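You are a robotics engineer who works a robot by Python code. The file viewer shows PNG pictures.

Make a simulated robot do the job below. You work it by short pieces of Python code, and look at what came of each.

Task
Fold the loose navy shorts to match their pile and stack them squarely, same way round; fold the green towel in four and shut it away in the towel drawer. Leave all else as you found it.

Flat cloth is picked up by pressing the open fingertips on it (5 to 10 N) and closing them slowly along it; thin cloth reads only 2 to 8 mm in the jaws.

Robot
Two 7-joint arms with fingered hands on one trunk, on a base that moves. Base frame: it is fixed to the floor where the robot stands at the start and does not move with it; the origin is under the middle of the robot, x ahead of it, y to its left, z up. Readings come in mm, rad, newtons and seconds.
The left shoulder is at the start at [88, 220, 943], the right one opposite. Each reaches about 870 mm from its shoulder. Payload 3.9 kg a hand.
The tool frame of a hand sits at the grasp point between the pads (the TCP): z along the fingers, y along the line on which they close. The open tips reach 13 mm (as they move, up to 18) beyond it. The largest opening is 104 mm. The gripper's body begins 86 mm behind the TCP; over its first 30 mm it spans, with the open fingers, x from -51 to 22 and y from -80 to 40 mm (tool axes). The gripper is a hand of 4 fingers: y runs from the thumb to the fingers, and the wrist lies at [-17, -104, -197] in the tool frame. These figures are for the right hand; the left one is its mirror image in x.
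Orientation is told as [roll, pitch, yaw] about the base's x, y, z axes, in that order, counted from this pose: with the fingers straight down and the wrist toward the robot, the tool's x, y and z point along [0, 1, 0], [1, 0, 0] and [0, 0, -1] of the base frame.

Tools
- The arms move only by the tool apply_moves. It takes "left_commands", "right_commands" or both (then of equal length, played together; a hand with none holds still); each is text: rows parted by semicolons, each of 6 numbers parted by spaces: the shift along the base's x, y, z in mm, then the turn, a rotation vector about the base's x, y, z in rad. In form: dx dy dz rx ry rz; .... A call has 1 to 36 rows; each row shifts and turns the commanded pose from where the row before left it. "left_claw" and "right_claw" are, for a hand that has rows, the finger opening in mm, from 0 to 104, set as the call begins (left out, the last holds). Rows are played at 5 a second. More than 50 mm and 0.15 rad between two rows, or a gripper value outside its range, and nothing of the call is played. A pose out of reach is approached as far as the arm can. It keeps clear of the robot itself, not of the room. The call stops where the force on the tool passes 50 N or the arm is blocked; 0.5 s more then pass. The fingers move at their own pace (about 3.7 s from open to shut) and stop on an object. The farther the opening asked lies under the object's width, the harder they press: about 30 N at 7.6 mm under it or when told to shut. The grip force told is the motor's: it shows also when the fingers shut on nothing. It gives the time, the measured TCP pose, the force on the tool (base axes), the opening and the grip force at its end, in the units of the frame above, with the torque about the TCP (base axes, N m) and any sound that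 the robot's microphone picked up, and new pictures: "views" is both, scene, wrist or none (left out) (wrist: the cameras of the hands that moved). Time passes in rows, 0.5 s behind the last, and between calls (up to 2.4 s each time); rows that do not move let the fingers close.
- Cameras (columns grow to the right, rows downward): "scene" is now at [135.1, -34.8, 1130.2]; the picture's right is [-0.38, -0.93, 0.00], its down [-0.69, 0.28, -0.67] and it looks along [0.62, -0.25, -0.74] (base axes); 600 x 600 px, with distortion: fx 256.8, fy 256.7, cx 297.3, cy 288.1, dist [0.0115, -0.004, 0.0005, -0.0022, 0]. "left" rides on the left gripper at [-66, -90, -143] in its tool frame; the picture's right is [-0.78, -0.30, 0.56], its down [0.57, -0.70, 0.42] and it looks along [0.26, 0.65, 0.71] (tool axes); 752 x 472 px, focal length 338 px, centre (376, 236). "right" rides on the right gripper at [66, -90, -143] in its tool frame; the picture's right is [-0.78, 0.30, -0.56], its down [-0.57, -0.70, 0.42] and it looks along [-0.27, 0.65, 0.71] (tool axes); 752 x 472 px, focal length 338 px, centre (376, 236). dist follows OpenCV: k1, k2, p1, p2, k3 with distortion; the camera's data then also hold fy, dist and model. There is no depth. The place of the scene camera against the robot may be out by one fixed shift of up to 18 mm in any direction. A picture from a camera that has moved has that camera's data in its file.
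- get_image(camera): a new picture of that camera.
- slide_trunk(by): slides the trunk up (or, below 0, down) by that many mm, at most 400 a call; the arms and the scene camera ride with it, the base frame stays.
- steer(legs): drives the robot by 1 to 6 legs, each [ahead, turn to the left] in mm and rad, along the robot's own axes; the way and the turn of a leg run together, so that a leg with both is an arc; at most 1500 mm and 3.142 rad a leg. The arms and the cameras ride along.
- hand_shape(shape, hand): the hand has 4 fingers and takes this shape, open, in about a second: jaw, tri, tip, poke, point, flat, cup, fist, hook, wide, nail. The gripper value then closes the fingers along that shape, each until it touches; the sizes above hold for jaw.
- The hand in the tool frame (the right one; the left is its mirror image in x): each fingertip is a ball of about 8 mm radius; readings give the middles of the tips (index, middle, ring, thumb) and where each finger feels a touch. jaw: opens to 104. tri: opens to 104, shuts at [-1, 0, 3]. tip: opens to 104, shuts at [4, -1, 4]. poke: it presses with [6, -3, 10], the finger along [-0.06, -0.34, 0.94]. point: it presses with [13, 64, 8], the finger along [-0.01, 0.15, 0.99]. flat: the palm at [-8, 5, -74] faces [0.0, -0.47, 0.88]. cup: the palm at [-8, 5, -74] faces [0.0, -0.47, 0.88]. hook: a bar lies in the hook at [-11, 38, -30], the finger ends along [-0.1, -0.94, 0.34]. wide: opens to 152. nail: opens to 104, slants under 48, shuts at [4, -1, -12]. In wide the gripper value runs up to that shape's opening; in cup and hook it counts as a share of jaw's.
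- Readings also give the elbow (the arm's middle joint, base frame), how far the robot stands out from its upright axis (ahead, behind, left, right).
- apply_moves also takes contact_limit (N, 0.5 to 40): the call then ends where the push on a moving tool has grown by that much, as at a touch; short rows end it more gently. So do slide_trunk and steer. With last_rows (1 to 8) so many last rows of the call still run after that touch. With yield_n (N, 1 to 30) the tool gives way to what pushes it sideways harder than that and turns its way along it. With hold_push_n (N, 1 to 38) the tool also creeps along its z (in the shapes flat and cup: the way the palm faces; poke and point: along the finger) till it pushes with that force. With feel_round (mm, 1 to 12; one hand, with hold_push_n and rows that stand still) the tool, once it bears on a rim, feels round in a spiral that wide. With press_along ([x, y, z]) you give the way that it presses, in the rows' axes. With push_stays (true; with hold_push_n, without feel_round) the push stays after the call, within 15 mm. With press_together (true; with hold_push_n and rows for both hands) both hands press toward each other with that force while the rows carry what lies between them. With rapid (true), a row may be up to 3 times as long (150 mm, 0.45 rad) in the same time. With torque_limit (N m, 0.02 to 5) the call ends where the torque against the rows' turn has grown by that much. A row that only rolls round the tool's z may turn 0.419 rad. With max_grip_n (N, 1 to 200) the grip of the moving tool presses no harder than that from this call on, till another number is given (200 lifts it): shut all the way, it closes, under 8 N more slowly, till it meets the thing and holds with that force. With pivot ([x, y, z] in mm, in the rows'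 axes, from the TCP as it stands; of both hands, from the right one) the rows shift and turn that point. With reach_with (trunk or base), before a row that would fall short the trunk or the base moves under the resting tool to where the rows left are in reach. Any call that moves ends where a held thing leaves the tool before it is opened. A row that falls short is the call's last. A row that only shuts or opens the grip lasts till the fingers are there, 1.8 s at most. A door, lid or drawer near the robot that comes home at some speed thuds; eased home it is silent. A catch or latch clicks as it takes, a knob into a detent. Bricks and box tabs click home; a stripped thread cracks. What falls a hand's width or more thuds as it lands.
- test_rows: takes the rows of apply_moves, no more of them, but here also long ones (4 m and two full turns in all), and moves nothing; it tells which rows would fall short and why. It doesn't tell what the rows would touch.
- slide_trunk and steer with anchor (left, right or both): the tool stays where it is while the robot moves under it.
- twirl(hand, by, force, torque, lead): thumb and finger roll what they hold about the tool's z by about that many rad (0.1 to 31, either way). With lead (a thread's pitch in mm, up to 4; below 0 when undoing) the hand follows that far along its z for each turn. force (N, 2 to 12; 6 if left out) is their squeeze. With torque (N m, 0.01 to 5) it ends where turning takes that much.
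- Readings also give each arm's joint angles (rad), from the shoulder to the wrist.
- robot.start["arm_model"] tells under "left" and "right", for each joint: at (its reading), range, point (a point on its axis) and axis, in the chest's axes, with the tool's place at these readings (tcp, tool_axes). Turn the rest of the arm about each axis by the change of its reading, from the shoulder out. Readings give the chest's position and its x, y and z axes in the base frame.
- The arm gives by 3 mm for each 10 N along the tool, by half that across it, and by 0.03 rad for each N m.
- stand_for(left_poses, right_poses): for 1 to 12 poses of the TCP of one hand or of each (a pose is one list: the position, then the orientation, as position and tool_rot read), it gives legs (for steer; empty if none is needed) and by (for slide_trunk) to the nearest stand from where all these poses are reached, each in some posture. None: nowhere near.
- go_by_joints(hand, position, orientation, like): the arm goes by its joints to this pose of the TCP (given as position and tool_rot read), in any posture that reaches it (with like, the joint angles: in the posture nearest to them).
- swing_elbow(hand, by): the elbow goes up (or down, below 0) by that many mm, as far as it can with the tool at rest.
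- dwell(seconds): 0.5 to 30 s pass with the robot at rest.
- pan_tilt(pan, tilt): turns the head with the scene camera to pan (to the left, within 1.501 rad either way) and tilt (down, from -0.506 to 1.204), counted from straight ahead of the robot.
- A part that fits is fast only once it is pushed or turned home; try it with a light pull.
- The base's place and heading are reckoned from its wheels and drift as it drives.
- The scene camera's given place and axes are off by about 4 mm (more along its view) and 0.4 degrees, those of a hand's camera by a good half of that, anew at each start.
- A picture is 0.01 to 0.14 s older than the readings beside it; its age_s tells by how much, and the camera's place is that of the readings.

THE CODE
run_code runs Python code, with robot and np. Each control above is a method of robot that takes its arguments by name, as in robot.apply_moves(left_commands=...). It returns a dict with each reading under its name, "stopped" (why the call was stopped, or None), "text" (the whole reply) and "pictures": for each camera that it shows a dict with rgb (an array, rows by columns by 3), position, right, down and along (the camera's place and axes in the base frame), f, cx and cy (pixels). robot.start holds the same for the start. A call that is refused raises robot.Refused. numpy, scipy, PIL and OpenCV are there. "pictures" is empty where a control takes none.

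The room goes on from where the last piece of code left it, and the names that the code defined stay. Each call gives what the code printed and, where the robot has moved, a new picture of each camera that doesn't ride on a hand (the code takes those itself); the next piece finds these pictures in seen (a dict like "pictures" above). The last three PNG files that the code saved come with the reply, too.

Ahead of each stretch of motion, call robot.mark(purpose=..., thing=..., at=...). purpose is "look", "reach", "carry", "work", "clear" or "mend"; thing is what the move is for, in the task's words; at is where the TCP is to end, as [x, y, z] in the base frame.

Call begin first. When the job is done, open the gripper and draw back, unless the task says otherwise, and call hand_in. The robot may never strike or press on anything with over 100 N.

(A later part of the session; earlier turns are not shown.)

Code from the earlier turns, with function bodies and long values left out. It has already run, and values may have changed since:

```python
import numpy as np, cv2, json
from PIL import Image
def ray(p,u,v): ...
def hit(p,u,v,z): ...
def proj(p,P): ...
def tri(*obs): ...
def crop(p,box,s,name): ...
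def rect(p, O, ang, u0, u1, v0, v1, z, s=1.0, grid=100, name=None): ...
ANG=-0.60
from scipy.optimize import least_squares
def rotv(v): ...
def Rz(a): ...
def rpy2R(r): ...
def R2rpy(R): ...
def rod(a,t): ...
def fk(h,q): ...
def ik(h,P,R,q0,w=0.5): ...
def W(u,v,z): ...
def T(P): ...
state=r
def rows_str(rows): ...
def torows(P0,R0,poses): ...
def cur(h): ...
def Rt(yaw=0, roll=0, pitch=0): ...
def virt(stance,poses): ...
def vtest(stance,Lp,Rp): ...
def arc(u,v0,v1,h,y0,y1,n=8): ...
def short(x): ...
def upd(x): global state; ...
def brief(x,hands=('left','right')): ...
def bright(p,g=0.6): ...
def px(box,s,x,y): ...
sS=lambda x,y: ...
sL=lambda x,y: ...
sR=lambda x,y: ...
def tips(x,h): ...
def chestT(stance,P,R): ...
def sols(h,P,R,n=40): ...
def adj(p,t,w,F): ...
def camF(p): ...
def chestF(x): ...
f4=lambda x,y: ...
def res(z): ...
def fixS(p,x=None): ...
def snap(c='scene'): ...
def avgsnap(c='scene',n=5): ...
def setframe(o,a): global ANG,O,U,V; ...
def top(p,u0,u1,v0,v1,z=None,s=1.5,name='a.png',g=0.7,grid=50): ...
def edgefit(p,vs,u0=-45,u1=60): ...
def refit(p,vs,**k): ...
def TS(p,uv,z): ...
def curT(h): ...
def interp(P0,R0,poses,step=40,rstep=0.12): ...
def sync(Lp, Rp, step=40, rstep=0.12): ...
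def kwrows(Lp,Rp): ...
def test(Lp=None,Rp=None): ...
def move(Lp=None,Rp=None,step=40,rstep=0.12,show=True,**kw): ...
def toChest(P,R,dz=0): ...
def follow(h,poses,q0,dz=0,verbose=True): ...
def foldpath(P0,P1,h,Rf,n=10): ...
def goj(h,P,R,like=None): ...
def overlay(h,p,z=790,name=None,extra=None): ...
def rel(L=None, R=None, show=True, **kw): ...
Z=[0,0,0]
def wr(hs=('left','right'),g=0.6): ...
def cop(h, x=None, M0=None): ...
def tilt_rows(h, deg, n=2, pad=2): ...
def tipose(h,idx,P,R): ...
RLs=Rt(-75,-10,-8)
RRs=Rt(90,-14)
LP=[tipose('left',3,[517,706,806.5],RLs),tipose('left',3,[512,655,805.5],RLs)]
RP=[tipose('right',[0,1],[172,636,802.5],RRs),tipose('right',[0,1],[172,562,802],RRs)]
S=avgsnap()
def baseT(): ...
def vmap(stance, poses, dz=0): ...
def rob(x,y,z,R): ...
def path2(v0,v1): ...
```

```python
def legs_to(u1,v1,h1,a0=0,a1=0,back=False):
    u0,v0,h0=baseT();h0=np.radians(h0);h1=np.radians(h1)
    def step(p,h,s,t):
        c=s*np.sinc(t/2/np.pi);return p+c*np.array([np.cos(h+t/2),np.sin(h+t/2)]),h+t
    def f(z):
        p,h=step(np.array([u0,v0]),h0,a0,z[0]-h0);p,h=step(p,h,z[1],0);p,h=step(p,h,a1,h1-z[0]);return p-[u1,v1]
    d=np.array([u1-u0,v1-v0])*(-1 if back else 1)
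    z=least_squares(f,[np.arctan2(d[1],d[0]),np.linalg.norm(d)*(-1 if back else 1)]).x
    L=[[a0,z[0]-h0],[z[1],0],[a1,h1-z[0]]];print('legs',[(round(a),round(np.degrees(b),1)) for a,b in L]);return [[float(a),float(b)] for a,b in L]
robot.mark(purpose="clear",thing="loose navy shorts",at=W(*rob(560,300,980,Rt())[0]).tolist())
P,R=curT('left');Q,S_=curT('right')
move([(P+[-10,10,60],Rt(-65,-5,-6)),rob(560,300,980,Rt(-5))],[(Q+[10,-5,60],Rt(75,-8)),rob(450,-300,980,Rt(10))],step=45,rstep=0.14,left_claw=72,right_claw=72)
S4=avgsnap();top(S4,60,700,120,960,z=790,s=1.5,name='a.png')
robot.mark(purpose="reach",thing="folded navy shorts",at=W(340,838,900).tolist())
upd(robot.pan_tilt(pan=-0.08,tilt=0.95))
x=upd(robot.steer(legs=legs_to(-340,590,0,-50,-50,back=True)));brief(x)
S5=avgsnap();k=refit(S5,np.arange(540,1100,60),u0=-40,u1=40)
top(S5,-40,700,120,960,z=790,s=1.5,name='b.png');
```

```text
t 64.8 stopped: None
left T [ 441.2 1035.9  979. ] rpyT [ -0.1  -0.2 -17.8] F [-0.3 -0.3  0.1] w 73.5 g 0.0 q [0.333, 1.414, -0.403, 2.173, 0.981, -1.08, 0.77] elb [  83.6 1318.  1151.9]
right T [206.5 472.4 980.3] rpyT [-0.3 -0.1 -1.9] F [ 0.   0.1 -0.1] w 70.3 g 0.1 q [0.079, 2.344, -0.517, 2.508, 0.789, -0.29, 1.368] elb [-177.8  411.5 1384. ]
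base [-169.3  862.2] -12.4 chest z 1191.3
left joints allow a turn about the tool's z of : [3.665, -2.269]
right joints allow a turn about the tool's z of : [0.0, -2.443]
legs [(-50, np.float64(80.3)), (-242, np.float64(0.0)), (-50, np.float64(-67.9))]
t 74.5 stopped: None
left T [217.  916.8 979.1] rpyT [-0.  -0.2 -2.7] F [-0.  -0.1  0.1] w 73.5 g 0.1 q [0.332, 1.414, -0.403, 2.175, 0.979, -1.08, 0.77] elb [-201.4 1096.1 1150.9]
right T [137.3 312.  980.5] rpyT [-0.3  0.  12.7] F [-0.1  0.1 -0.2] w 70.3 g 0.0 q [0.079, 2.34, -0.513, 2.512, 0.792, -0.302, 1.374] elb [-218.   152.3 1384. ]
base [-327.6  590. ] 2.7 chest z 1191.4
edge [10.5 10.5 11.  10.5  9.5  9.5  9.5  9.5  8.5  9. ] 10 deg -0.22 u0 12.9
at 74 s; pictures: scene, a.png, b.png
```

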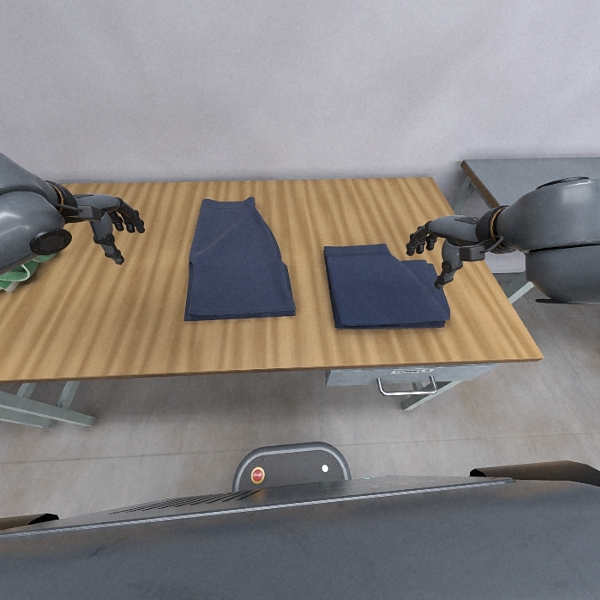

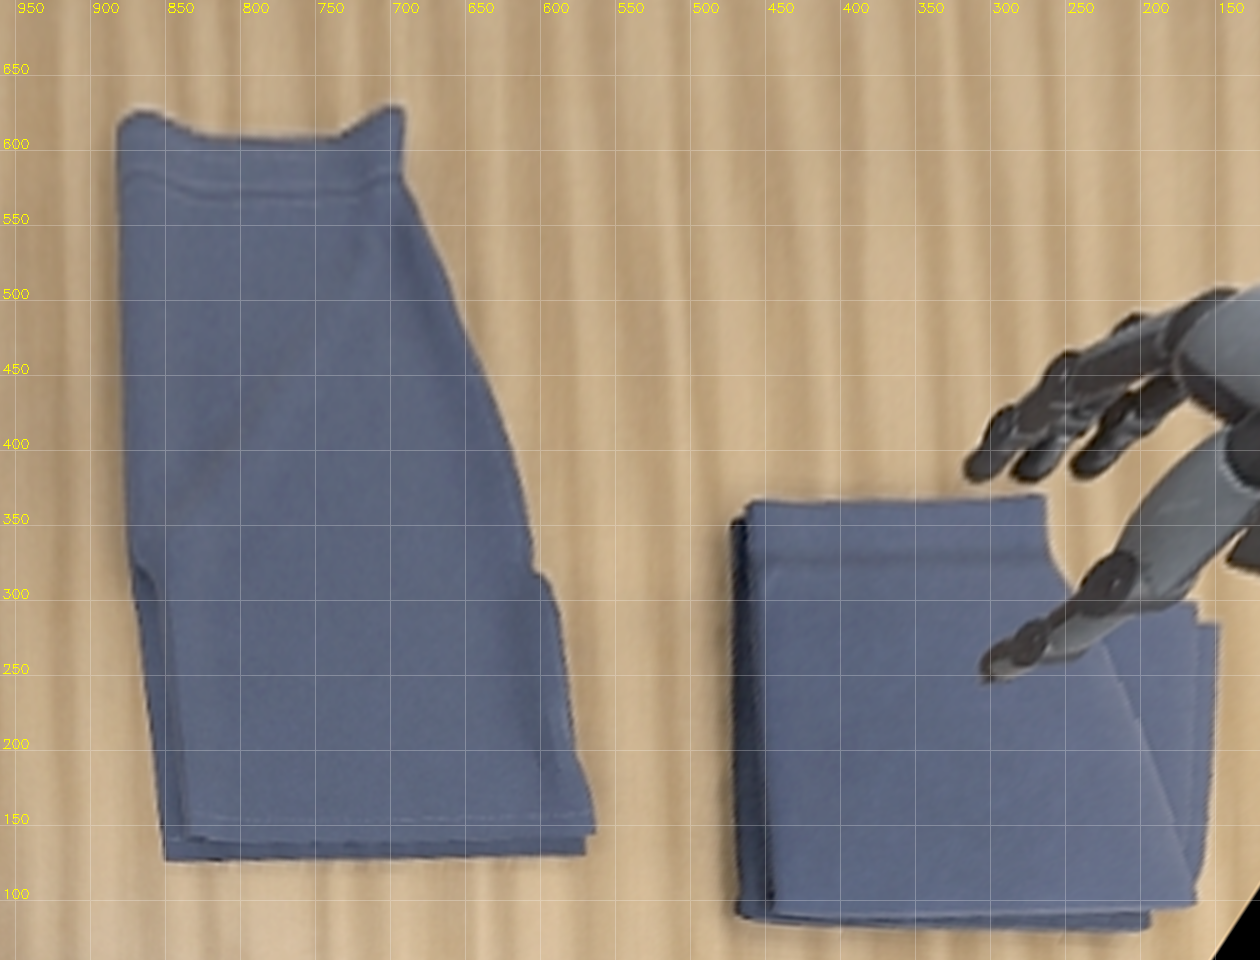

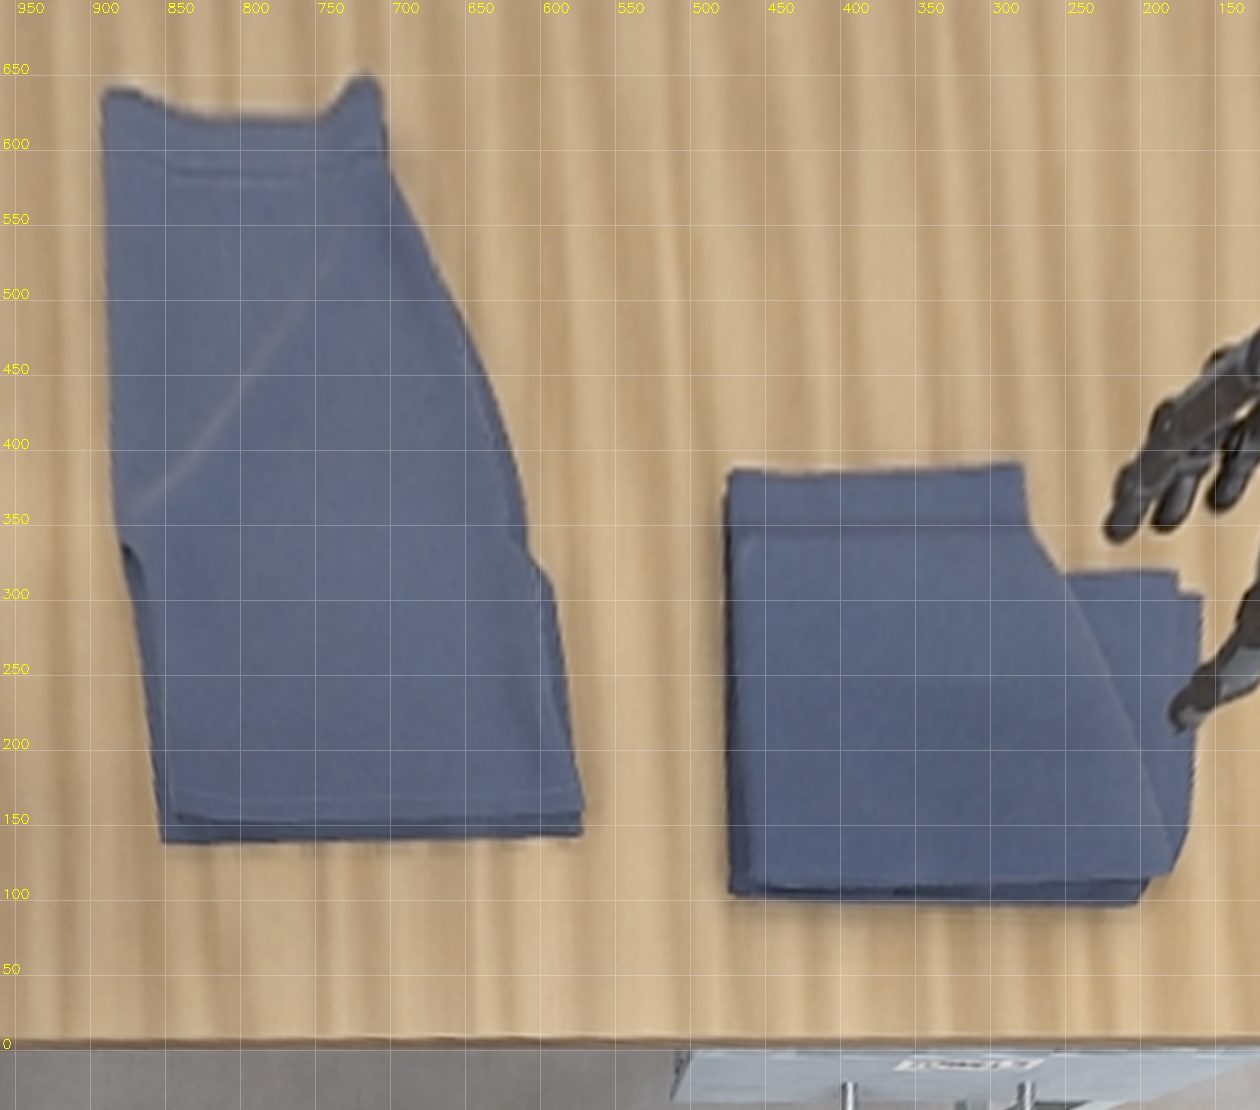

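```python
setframe(W(k[1],0,0),ANG-np.arctan(k[0]));print(baseT())
R5=avgsnap('right',4);L5=avgsnap('left',4)
Image.fromarray(bright(R5,0.55)['rgb']).resize((1504,944),Image.LANCZOS).save('r.png')
Image.fromarray(bright(L5,0.55)['rgb']).resize((1504,944),Image.LANCZOS).save('l.png')
crop(bright(S5,0.55),(310,230,470,340),8,'a.png');
```

```text
(np.float64(-338.23413601365166), np.float64(591.3122981939663), np.float64(2.4790749097243556))
at 74 s; pictures: r.png, l.png, a.png
```

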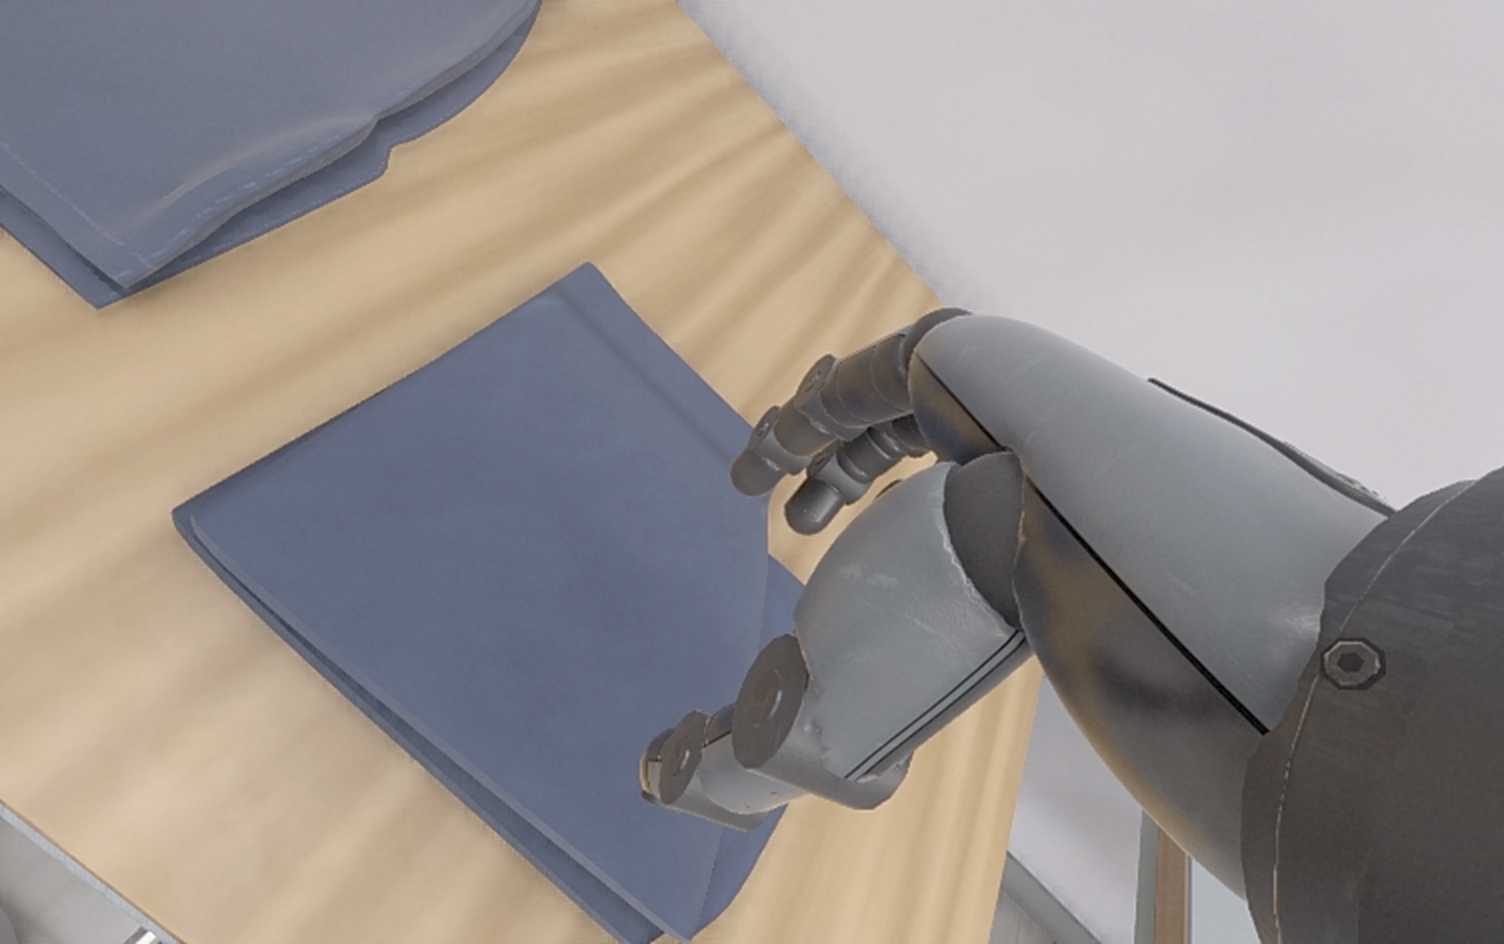

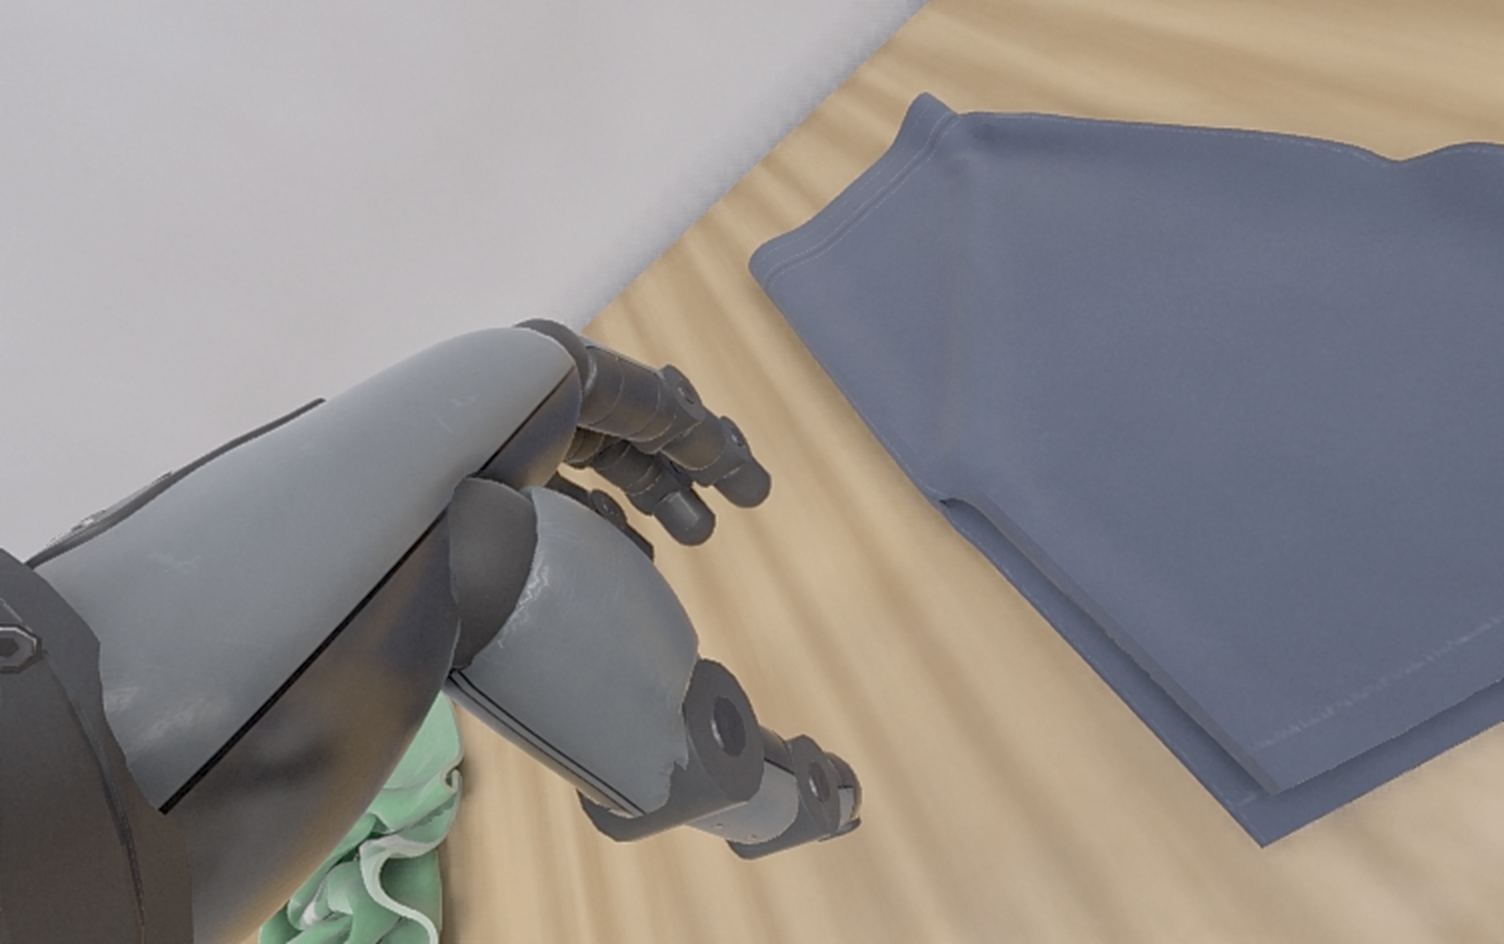

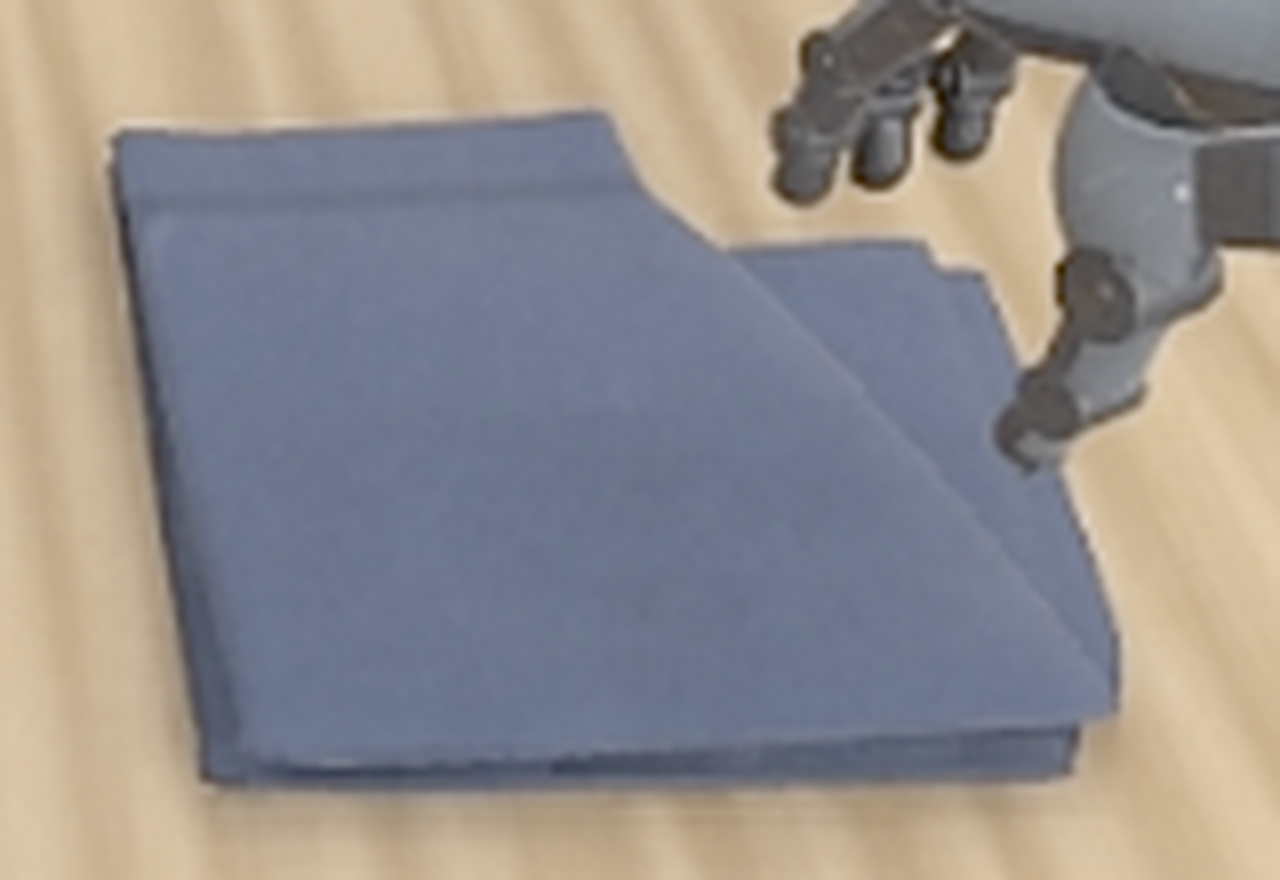

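```python
sA=lambda x,y:px((310,230),8,x,y);s2=lambda x,y:px((0,0),2,x,y)
for nm,a,b in(('top far-left',sA(118,130),s2(588,262)),('low near-left',sA(205,782),s2(173,514)),('top near-left',sA(255,765),s2(192,522)),('top near-right',sA(1115,714),s2(692,938)),('waist/leg',sA(722,247),s2(768,553))):
    X,e=tri((S5,*a),(R5,*b));print(nm,T(X),np.array(e))
for nm,a,z in(('top far-right',sA(607,112),817),('leg1',sA(927,242),808),('leg2',sA(985,272),804),('low near-right',sA(1072,772),793)): print(nm,TS(S5,a,z))
print('hem',TS(R5,s2(98,308),786),TS(L5,s2(1263,847),786),TS(L5,s2(1277,794),791),'crotch',TS(L5,s2(945,498),792))
top(S5,60,680,130,930,z=790,s=1.5,name='a.png');top(S5,60,420,130,520,z=815,s=3,name='b.png');
```

```text
top far-left [354.8 474.8 809.6] [1.4 1.4]
low near-left [ 94.1 473.6 790.6] [1. 1.]
top near-left [ 91.9 461.1 807. ] [1.9 1.9]
top near-right [104.5 183.4 793.1] [1. 1.]
waist/leg [283.9 265.6 815.4] [0.5 0.5]
top far-right [351.8 291.1 817. ]
leg1 [290.4 185.9 808. ]
leg2 [278.8 166.9 804. ]
low near-right [ 84.6 203.6 793. ]
hem [135.5 568.4 786. ] [123.3 852.4 786. ] [134.5 836.8 791. ] crotch [315.8 867.5 792. ]
at 74 s; pictures: a.png, b.png
```

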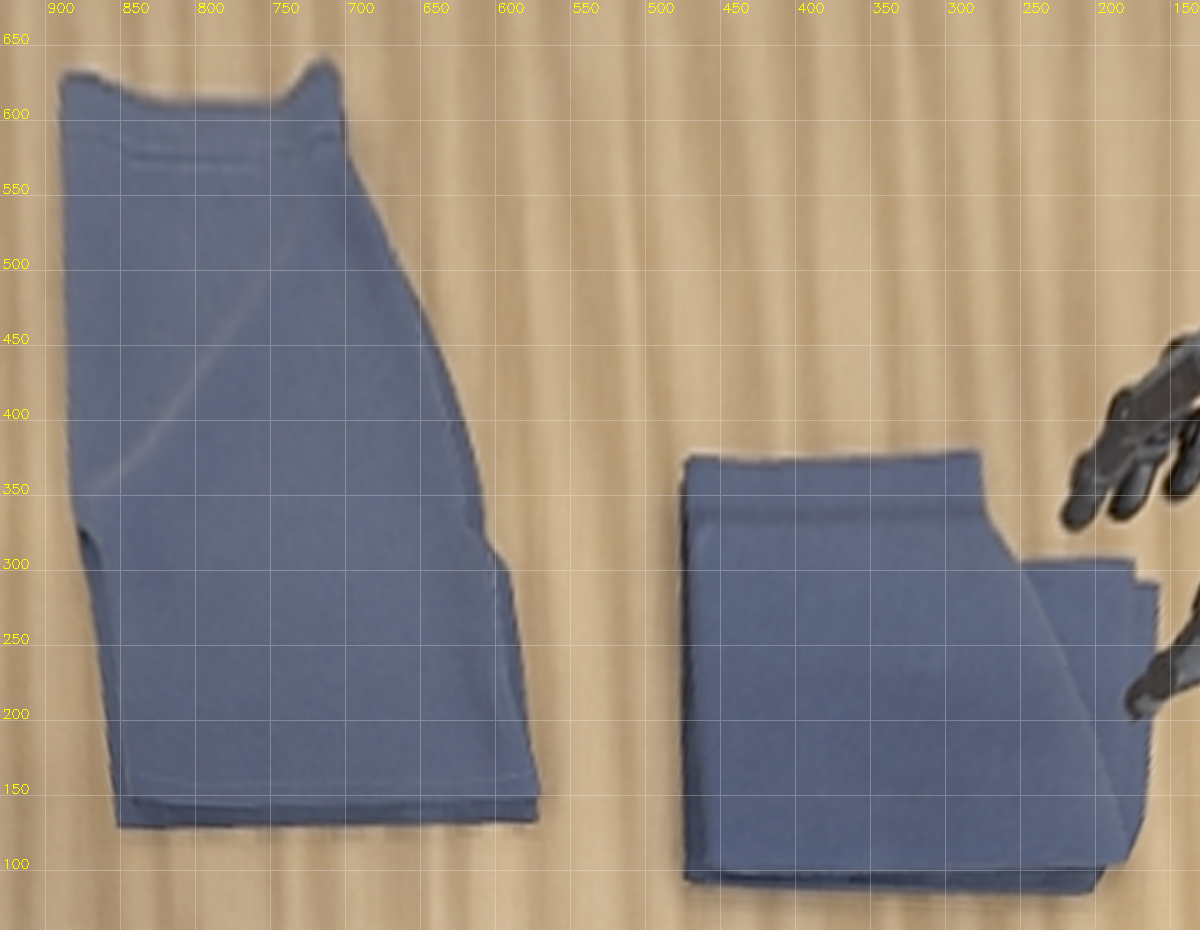

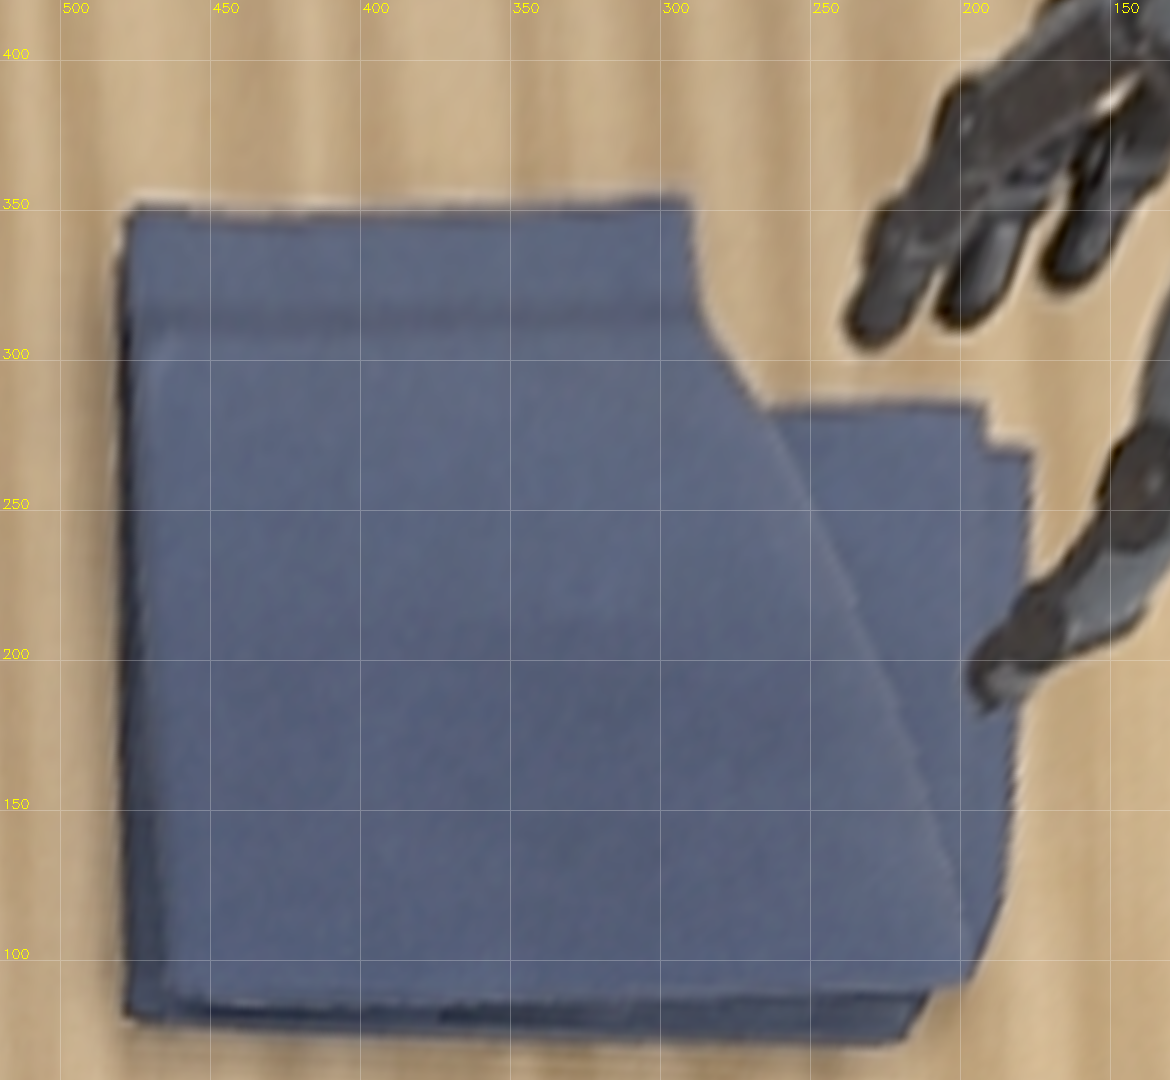

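```python
robot.mark(purpose="reach",thing="half-folded navy shorts, cross-fold line",at=W(342,843,797).tolist())
LP=[([335,848,860],Rt(0)),([342,843,812],Rt(0))];RP=[([330,625,870],Rt(0)),([342,647,812],Rt(0))]
if not short(test(LP+[([342,843,797],Rt(0))]+path2(843,433)[2:],RP+[([342,647,797],Rt(0))]+path2(647,237)[2:])):
    x=move(LP,RP,step=35)
    x=rel([Z]*8,[Z]*8,hold_push_n=9)
    print(cop('left'),cop('right'),x['left_fingertips'],x['right_fingertips'])
    w=wr()
```

```text
test: {'right': 'row 1, 2, 3, 4, 5, 7, 8 (row 1: joint 1, 2 at its end (1 is at the shoulder); short by 219.0 mm and 0.122 rad; another posture of the arm reaches the last pose; with reach_with the robot looks for a place from which the rows are in reach)'}
at 74 s; pictures: scene
```

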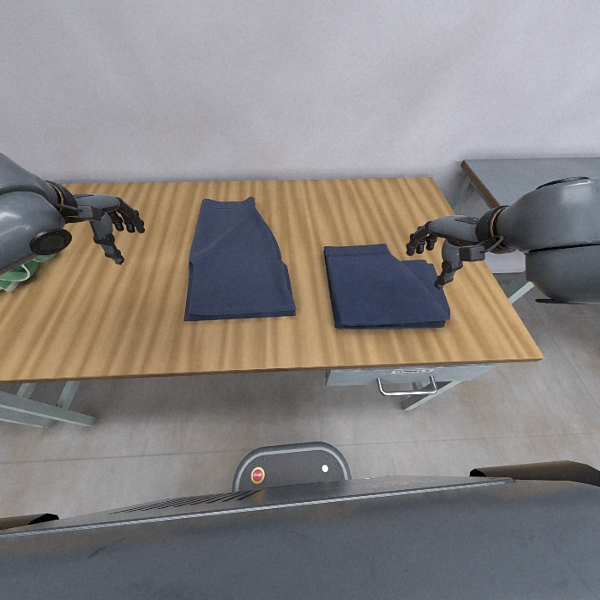

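```python
q=follow('right',[([335,640,880],Rt(0))]+path2(647,237)[1:],[1.1,0.5,-0.9,1.3,1.0,-1.1,0.5])
q=follow('right',[([335,640,880],Rt(0))],[1.1,0.5,-0.9,1.3,1.0,-1.1,0.5])
goj('right',[335,640,880],Rt(0),q)
LP=[([335,848,860],Rt(0)),([342,843,812],Rt(0))];RP=[([340,645,845],Rt(0)),([342,647,812],Rt(0))]
if not short(test(LP+[([342,843,797],Rt(0))]+path2(843,433)[2:],RP+[([342,647,797],Rt(0))]+path2(647,237)[2:])):
    x=move(LP,RP,step=35)
    x=rel([Z]*8,[Z]*8,hold_push_n=9)
    print(cop('left'),cop('right'),x['left_fingertips'],x['right_fingertips'])
    w=wr()
```

```text
[335 640 880] [ 1.    0.35 -1.06  1.35  0.44 -1.3   1.2 ] e0.0 [  12.3  350.4 1058.3]
[340 647 797] [ 0.95  0.25 -1.16  1.12  0.37 -1.11  1.25] e0.0 [   0.3  375.5 1037.4]
[ 340  647 1070] [ 1.22  0.4  -0.89  1.5   0.55 -1.58  1.12] e0.0 [  41.9  356.  1129. ]
[ 360  237 1080] [ 0.63  1.02 -0.22  1.7   0.82 -1.29  0.46] e0.0 [ -82.4  151.9 1095.7]
[250 237 965] [-0.14  0.71  0.05  2.16  0.33 -0.85  0.45] e0.0 [-260.6  180.1  971.1]
[135 237 840] [-0.64  0.31  0.01  2.11  0.16 -0.04  0.15] e0.0 [-415.5  288.1  957.8]
[ 80 237 860] [-0.85  0.33  0.02  2.25  0.16  0.02  0.17] e0.0 [-466.4  291.8  996.2]
[335 640 880] [ 1.    0.35 -1.06  1.35  0.44 -1.3   1.2 ] e0.0 [  12.3  350.4 1058.3]
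t 78.5 stopped: None
right T [334.8 640.  879.7] rpyT [-0.1  0.  -0. ] F [ 0.4 -0.1 -0.3] w 70.3 g 0.1 q [0.974, 0.332, -1.028, 1.347, 0.405, -1.314, 1.176] elb [   8.5  353.4 1052.1]
base [-338.3  591.3] 2.5 chest z 1191.0
test: ok
t 80.6 stopped: None
left T [341.8 842.9 811.5] rpyT [-0.1  0.1 -0.2] F [ 0.  -0.2  0.3] w 73.5 g 0.0 q [0.668, 0.768, -0.84, 1.449, 0.583, -0.942, 0.763] elb [ -88.6  986.3 1039. ]
right T [342.6 646.7 811.3] rpyT [ 0.   0.1 -0. ] F [ 0.3  0.3 -0.1] w 70.3 g 0.0 q [0.939, 0.243, -1.091, 1.143, 0.346, -1.15, 1.201] elb [  -1.3  377.7 1034.9]
base [-338.2  591.3] 2.5 chest z 1191.0
left joints allow a turn about the tool's z of : [1.396, -0.524]
right joints allow a turn about the tool's z of : [0.698, -1.396]
t 82.7 stopped: None
left T [341.7 842.4 796. ] rpyT [ 0.  -0.7 -0.3] F [ 0.  -0.6  7.5] w 70.1 g 0.2 q [0.653, 0.742, -0.85, 1.405, 0.548, -0.895, 0.768] elb [ -89.5  980.8 1031.9]
right T [342.2 647.5 797.6] rpyT [ 0.  -0.5 -0. ] F [-0.6 -0.   8.5] w 70.8 g 0.1 q [0.929, 0.22, -1.105, 1.093, 0.323, -1.107, 1.215] elb [  -4.8  382.4 1031.1]
base [-338.3  591.3] 2.5 chest z 1191.4
left_mean force : [0.0, -0.48, 3.45]
right_mean force : [-0.14, 0.37, 4.02]
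left joints allow a turn about the tool's z of : [1.222, -0.524]
right joints allow a turn about the tool's z of : [0.698, -1.396]
[20.9 24.9] [-8.8  8.5] [[-10.1, 43.1, 3.9], [11.5, 43.8, 3.7], [33.3, 44.3, -0.8], [-0.2, -45.2, 1.9]] [[10.7, 43.7, 4.8], [-11.2, 44.2, 2.5], [-32.9, 44.2, 0.4], [-0.5, -45.7, 3.2]]
at 83 s; pictures: scene, l.png, r.png
```

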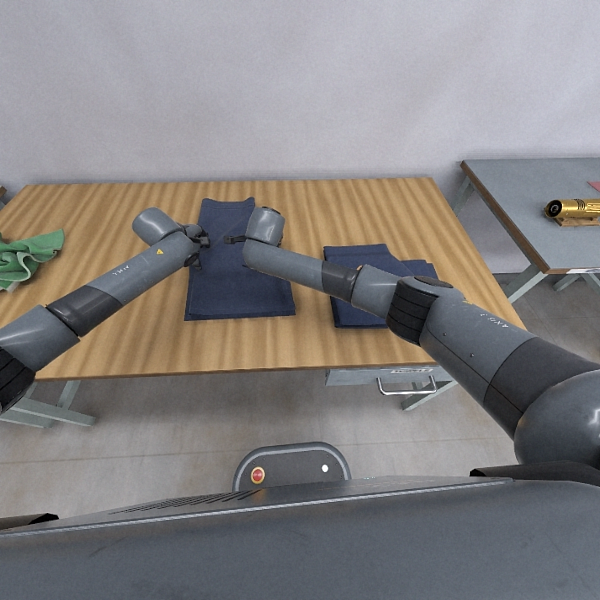

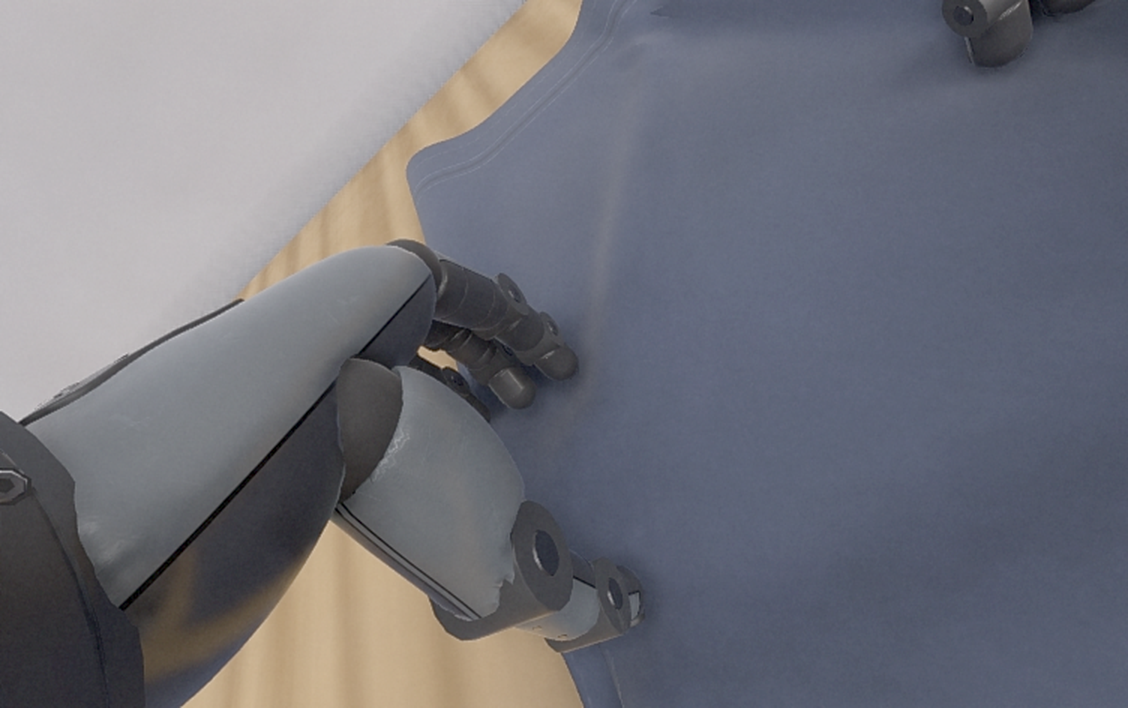

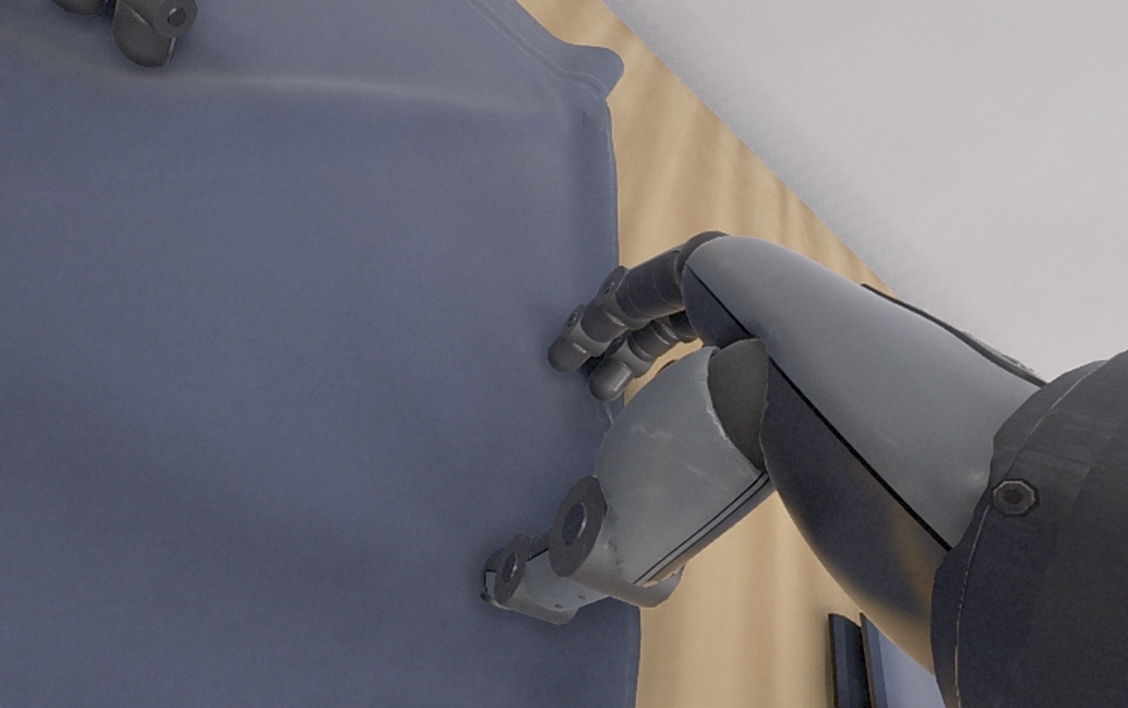

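```python
robot.mark(purpose="work",thing="half-folded navy shorts, pinch up the cross fold",at=W(342,843,797).tolist())
x=rel(tilt_rows('left',-0.7,1,1),[Z]*2,hold_push_n=9,show=False);print(cop('left'),cop('right'),x['left_contact_force'],x['right_contact_force'],x['left_grip_width'],x['right_grip_width'])
x=rel([Z]*16,[Z]*16,hold_push_n=9,left_claw=0,right_claw=0)
print(cop('left'),cop('right'),x['left_fingertips'],x['right_fingertips'])
w=wr();S=avgsnap();top(S,60,680,500,950,z=790,s=1.5,name='a.png');
```

```text
[15.1 -1.4] [-7. -1.] [0.2, -0.7, 8.5] [-0.4, 0.7, 9.4] 72.9 69.9
t 90.1 stopped: None
left T [341.9 841.3 799.3] rpyT [-0.1 -1.1 -0.2] F [ 1.8 -1.5  8.1] w 0.0 g 29.8 q [0.651, 0.744, -0.843, 1.417, 0.539, -0.902, 0.777] elb [ -91.   980.8 1031. ]
right T [343.  647.9 799.4] rpyT [ 0.1 -0.7  0.1] F [2.6 0.4 9.8] w 7.6 g 30.6 q [0.929, 0.22, -1.103, 1.096, 0.319, -1.108, 1.213] elb [  -4.7  382.4 1031. ]
base [-338.3  591.3] 2.5 chest z 1191.3
left_mean force : [-0.14, -1.71, 9.66]
right_mean force : [2.94, -0.59, 9.34]
left joints allow a turn about the tool's z of : [1.222, -0.524]
right joints allow a turn about the tool's z of : [0.698, -1.396]
[ 0.8 -5. ] [-5.7 10.5] [[-6.3, 1.5, 4.8], [11.1, 2.3, 4.5], [29.1, 1.2, -0.1], [-0.7, -14.2, 1.6]] [[8.2, 13.6, 4.8], [-10.5, 12.9, 4.8], [-30.1, 4.8, -0.5], [1.6, -2.8, -0.3]]
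at 90 s; pictures: scene, l.png, r.png, a.png
```

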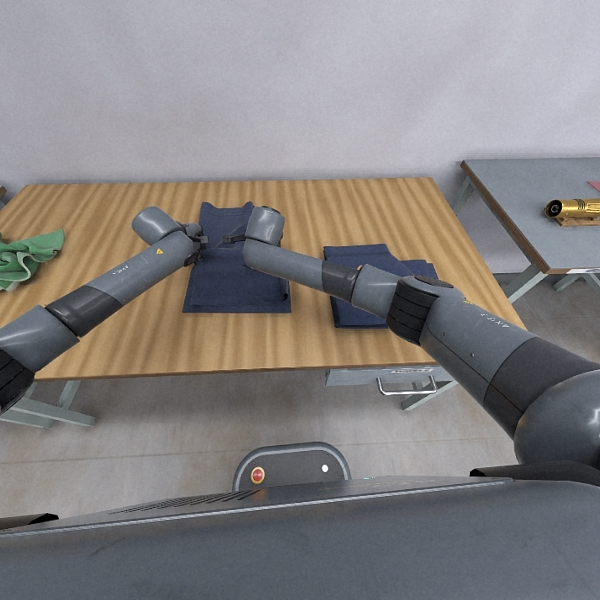

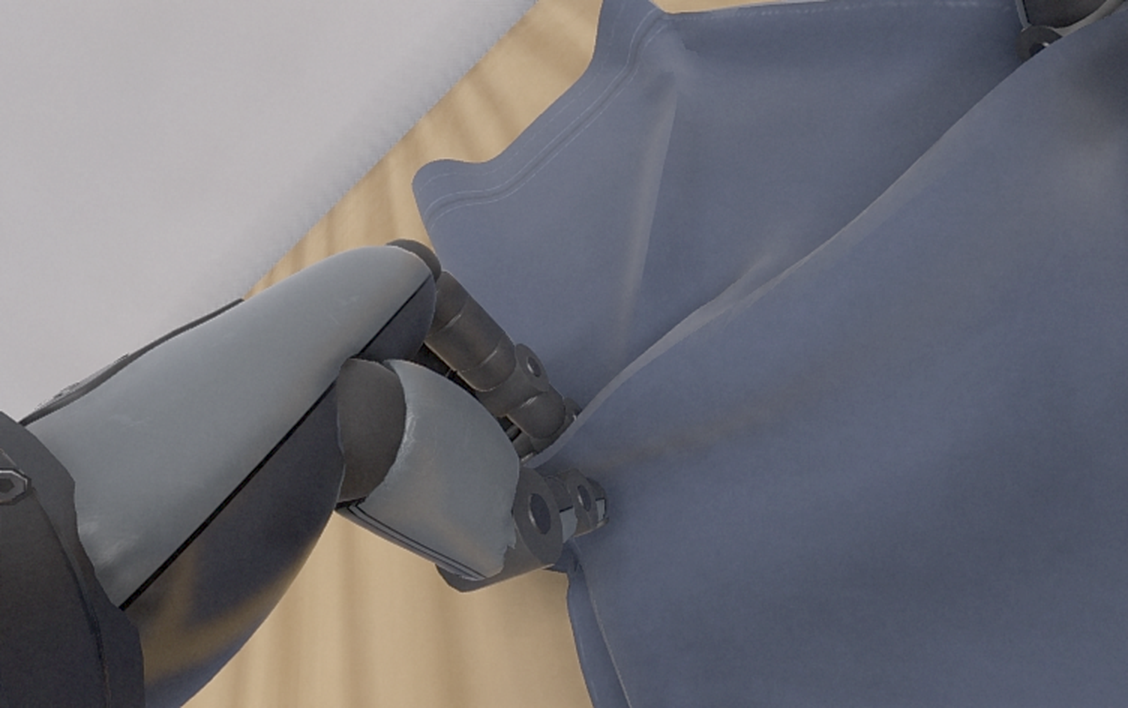

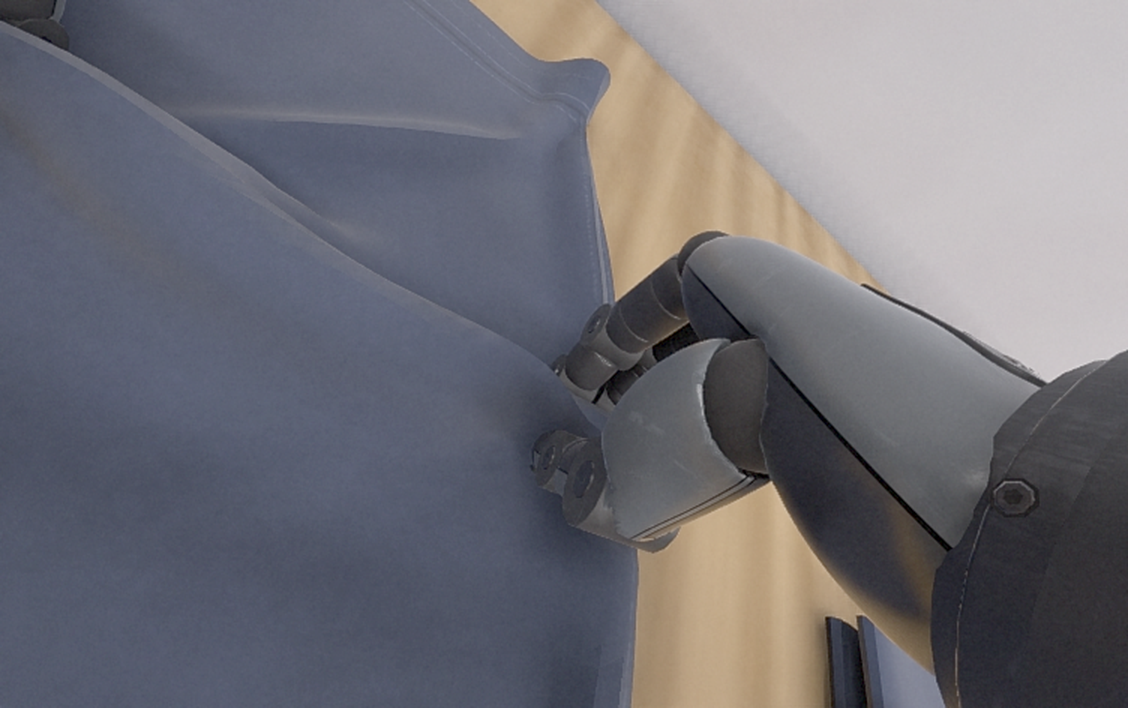

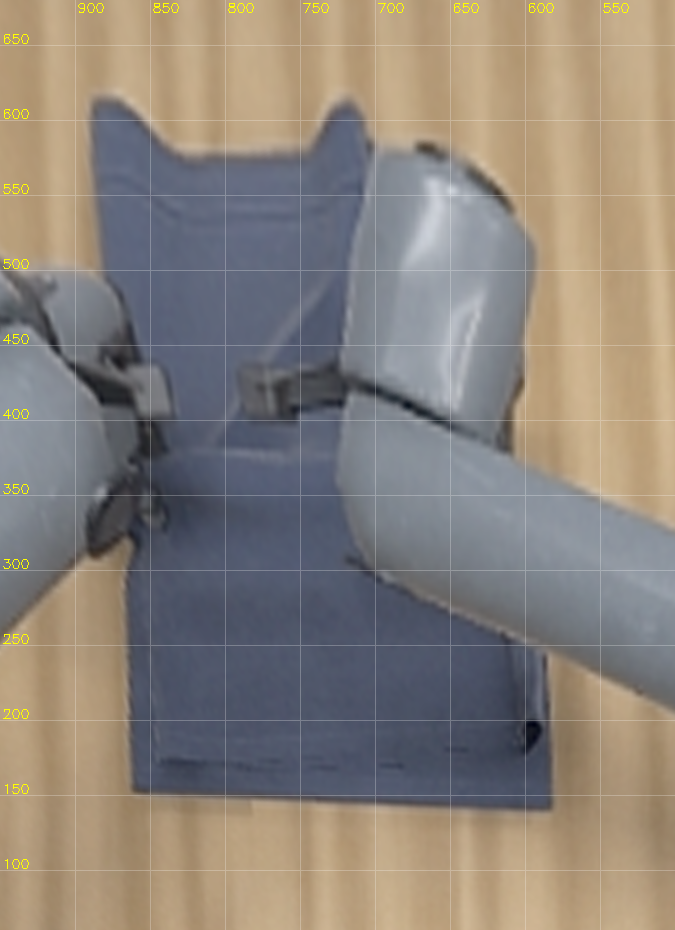

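```python
robot.mark(purpose="carry",thing="navy shorts, onto their pile",at=W(135,433,840).tolist())
x=rel([[0,0,6],[0,0,10],[0,0,14],[0,0,15],[0,0,15]],[[0,0,6],[0,0,10],[0,0,14],[0,0,15],[0,0,15]])
print(x['left_fingertips'],x['right_fingertips'])
w=wr();S=avgsnap();crop(bright(S,0.55),(160,180,340,330),6,'a.png');
```

```text
t 92.3 stopped: None
left T [342.6 842.1 853.1] rpyT [-0.  -0.6  0.1] F [ 0.3 -0.5 -0.5] w 0.0 g 30.1 q [0.682, 0.805, -0.789, 1.534, 0.606, -1.028, 0.761] elb [ -88.   994.2 1048.8]
right T [342.2 647.8 852.6] rpyT [ 0.  0. -0.] F [-0.   0.9 -0.7] w 4.9 g 30.5 q [0.956, 0.267, -1.03, 1.237, 0.363, -1.248, 1.164] elb [   3.4  370.8 1043. ]
base [-338.3  591.3] 2.5 chest z 1191.1
left joints allow a turn about the tool's z of : [1.396, -0.524]
right joints allow a turn about the tool's z of : [0.698, -1.571]
[[-6.3, 1.5, 4.8], [11.0, 0.2, 5.3], [29.1, 1.2, -0.1], [-0.7, -14.2, 1.6]] [[8.2, 13.6, 4.8], [-10.5, 12.3, 5.1], [-29.8, 3.9, 1.2], [1.6, -2.8, -0.3]]
at 92 s; pictures: scene, l.png, r.png, a.png
```

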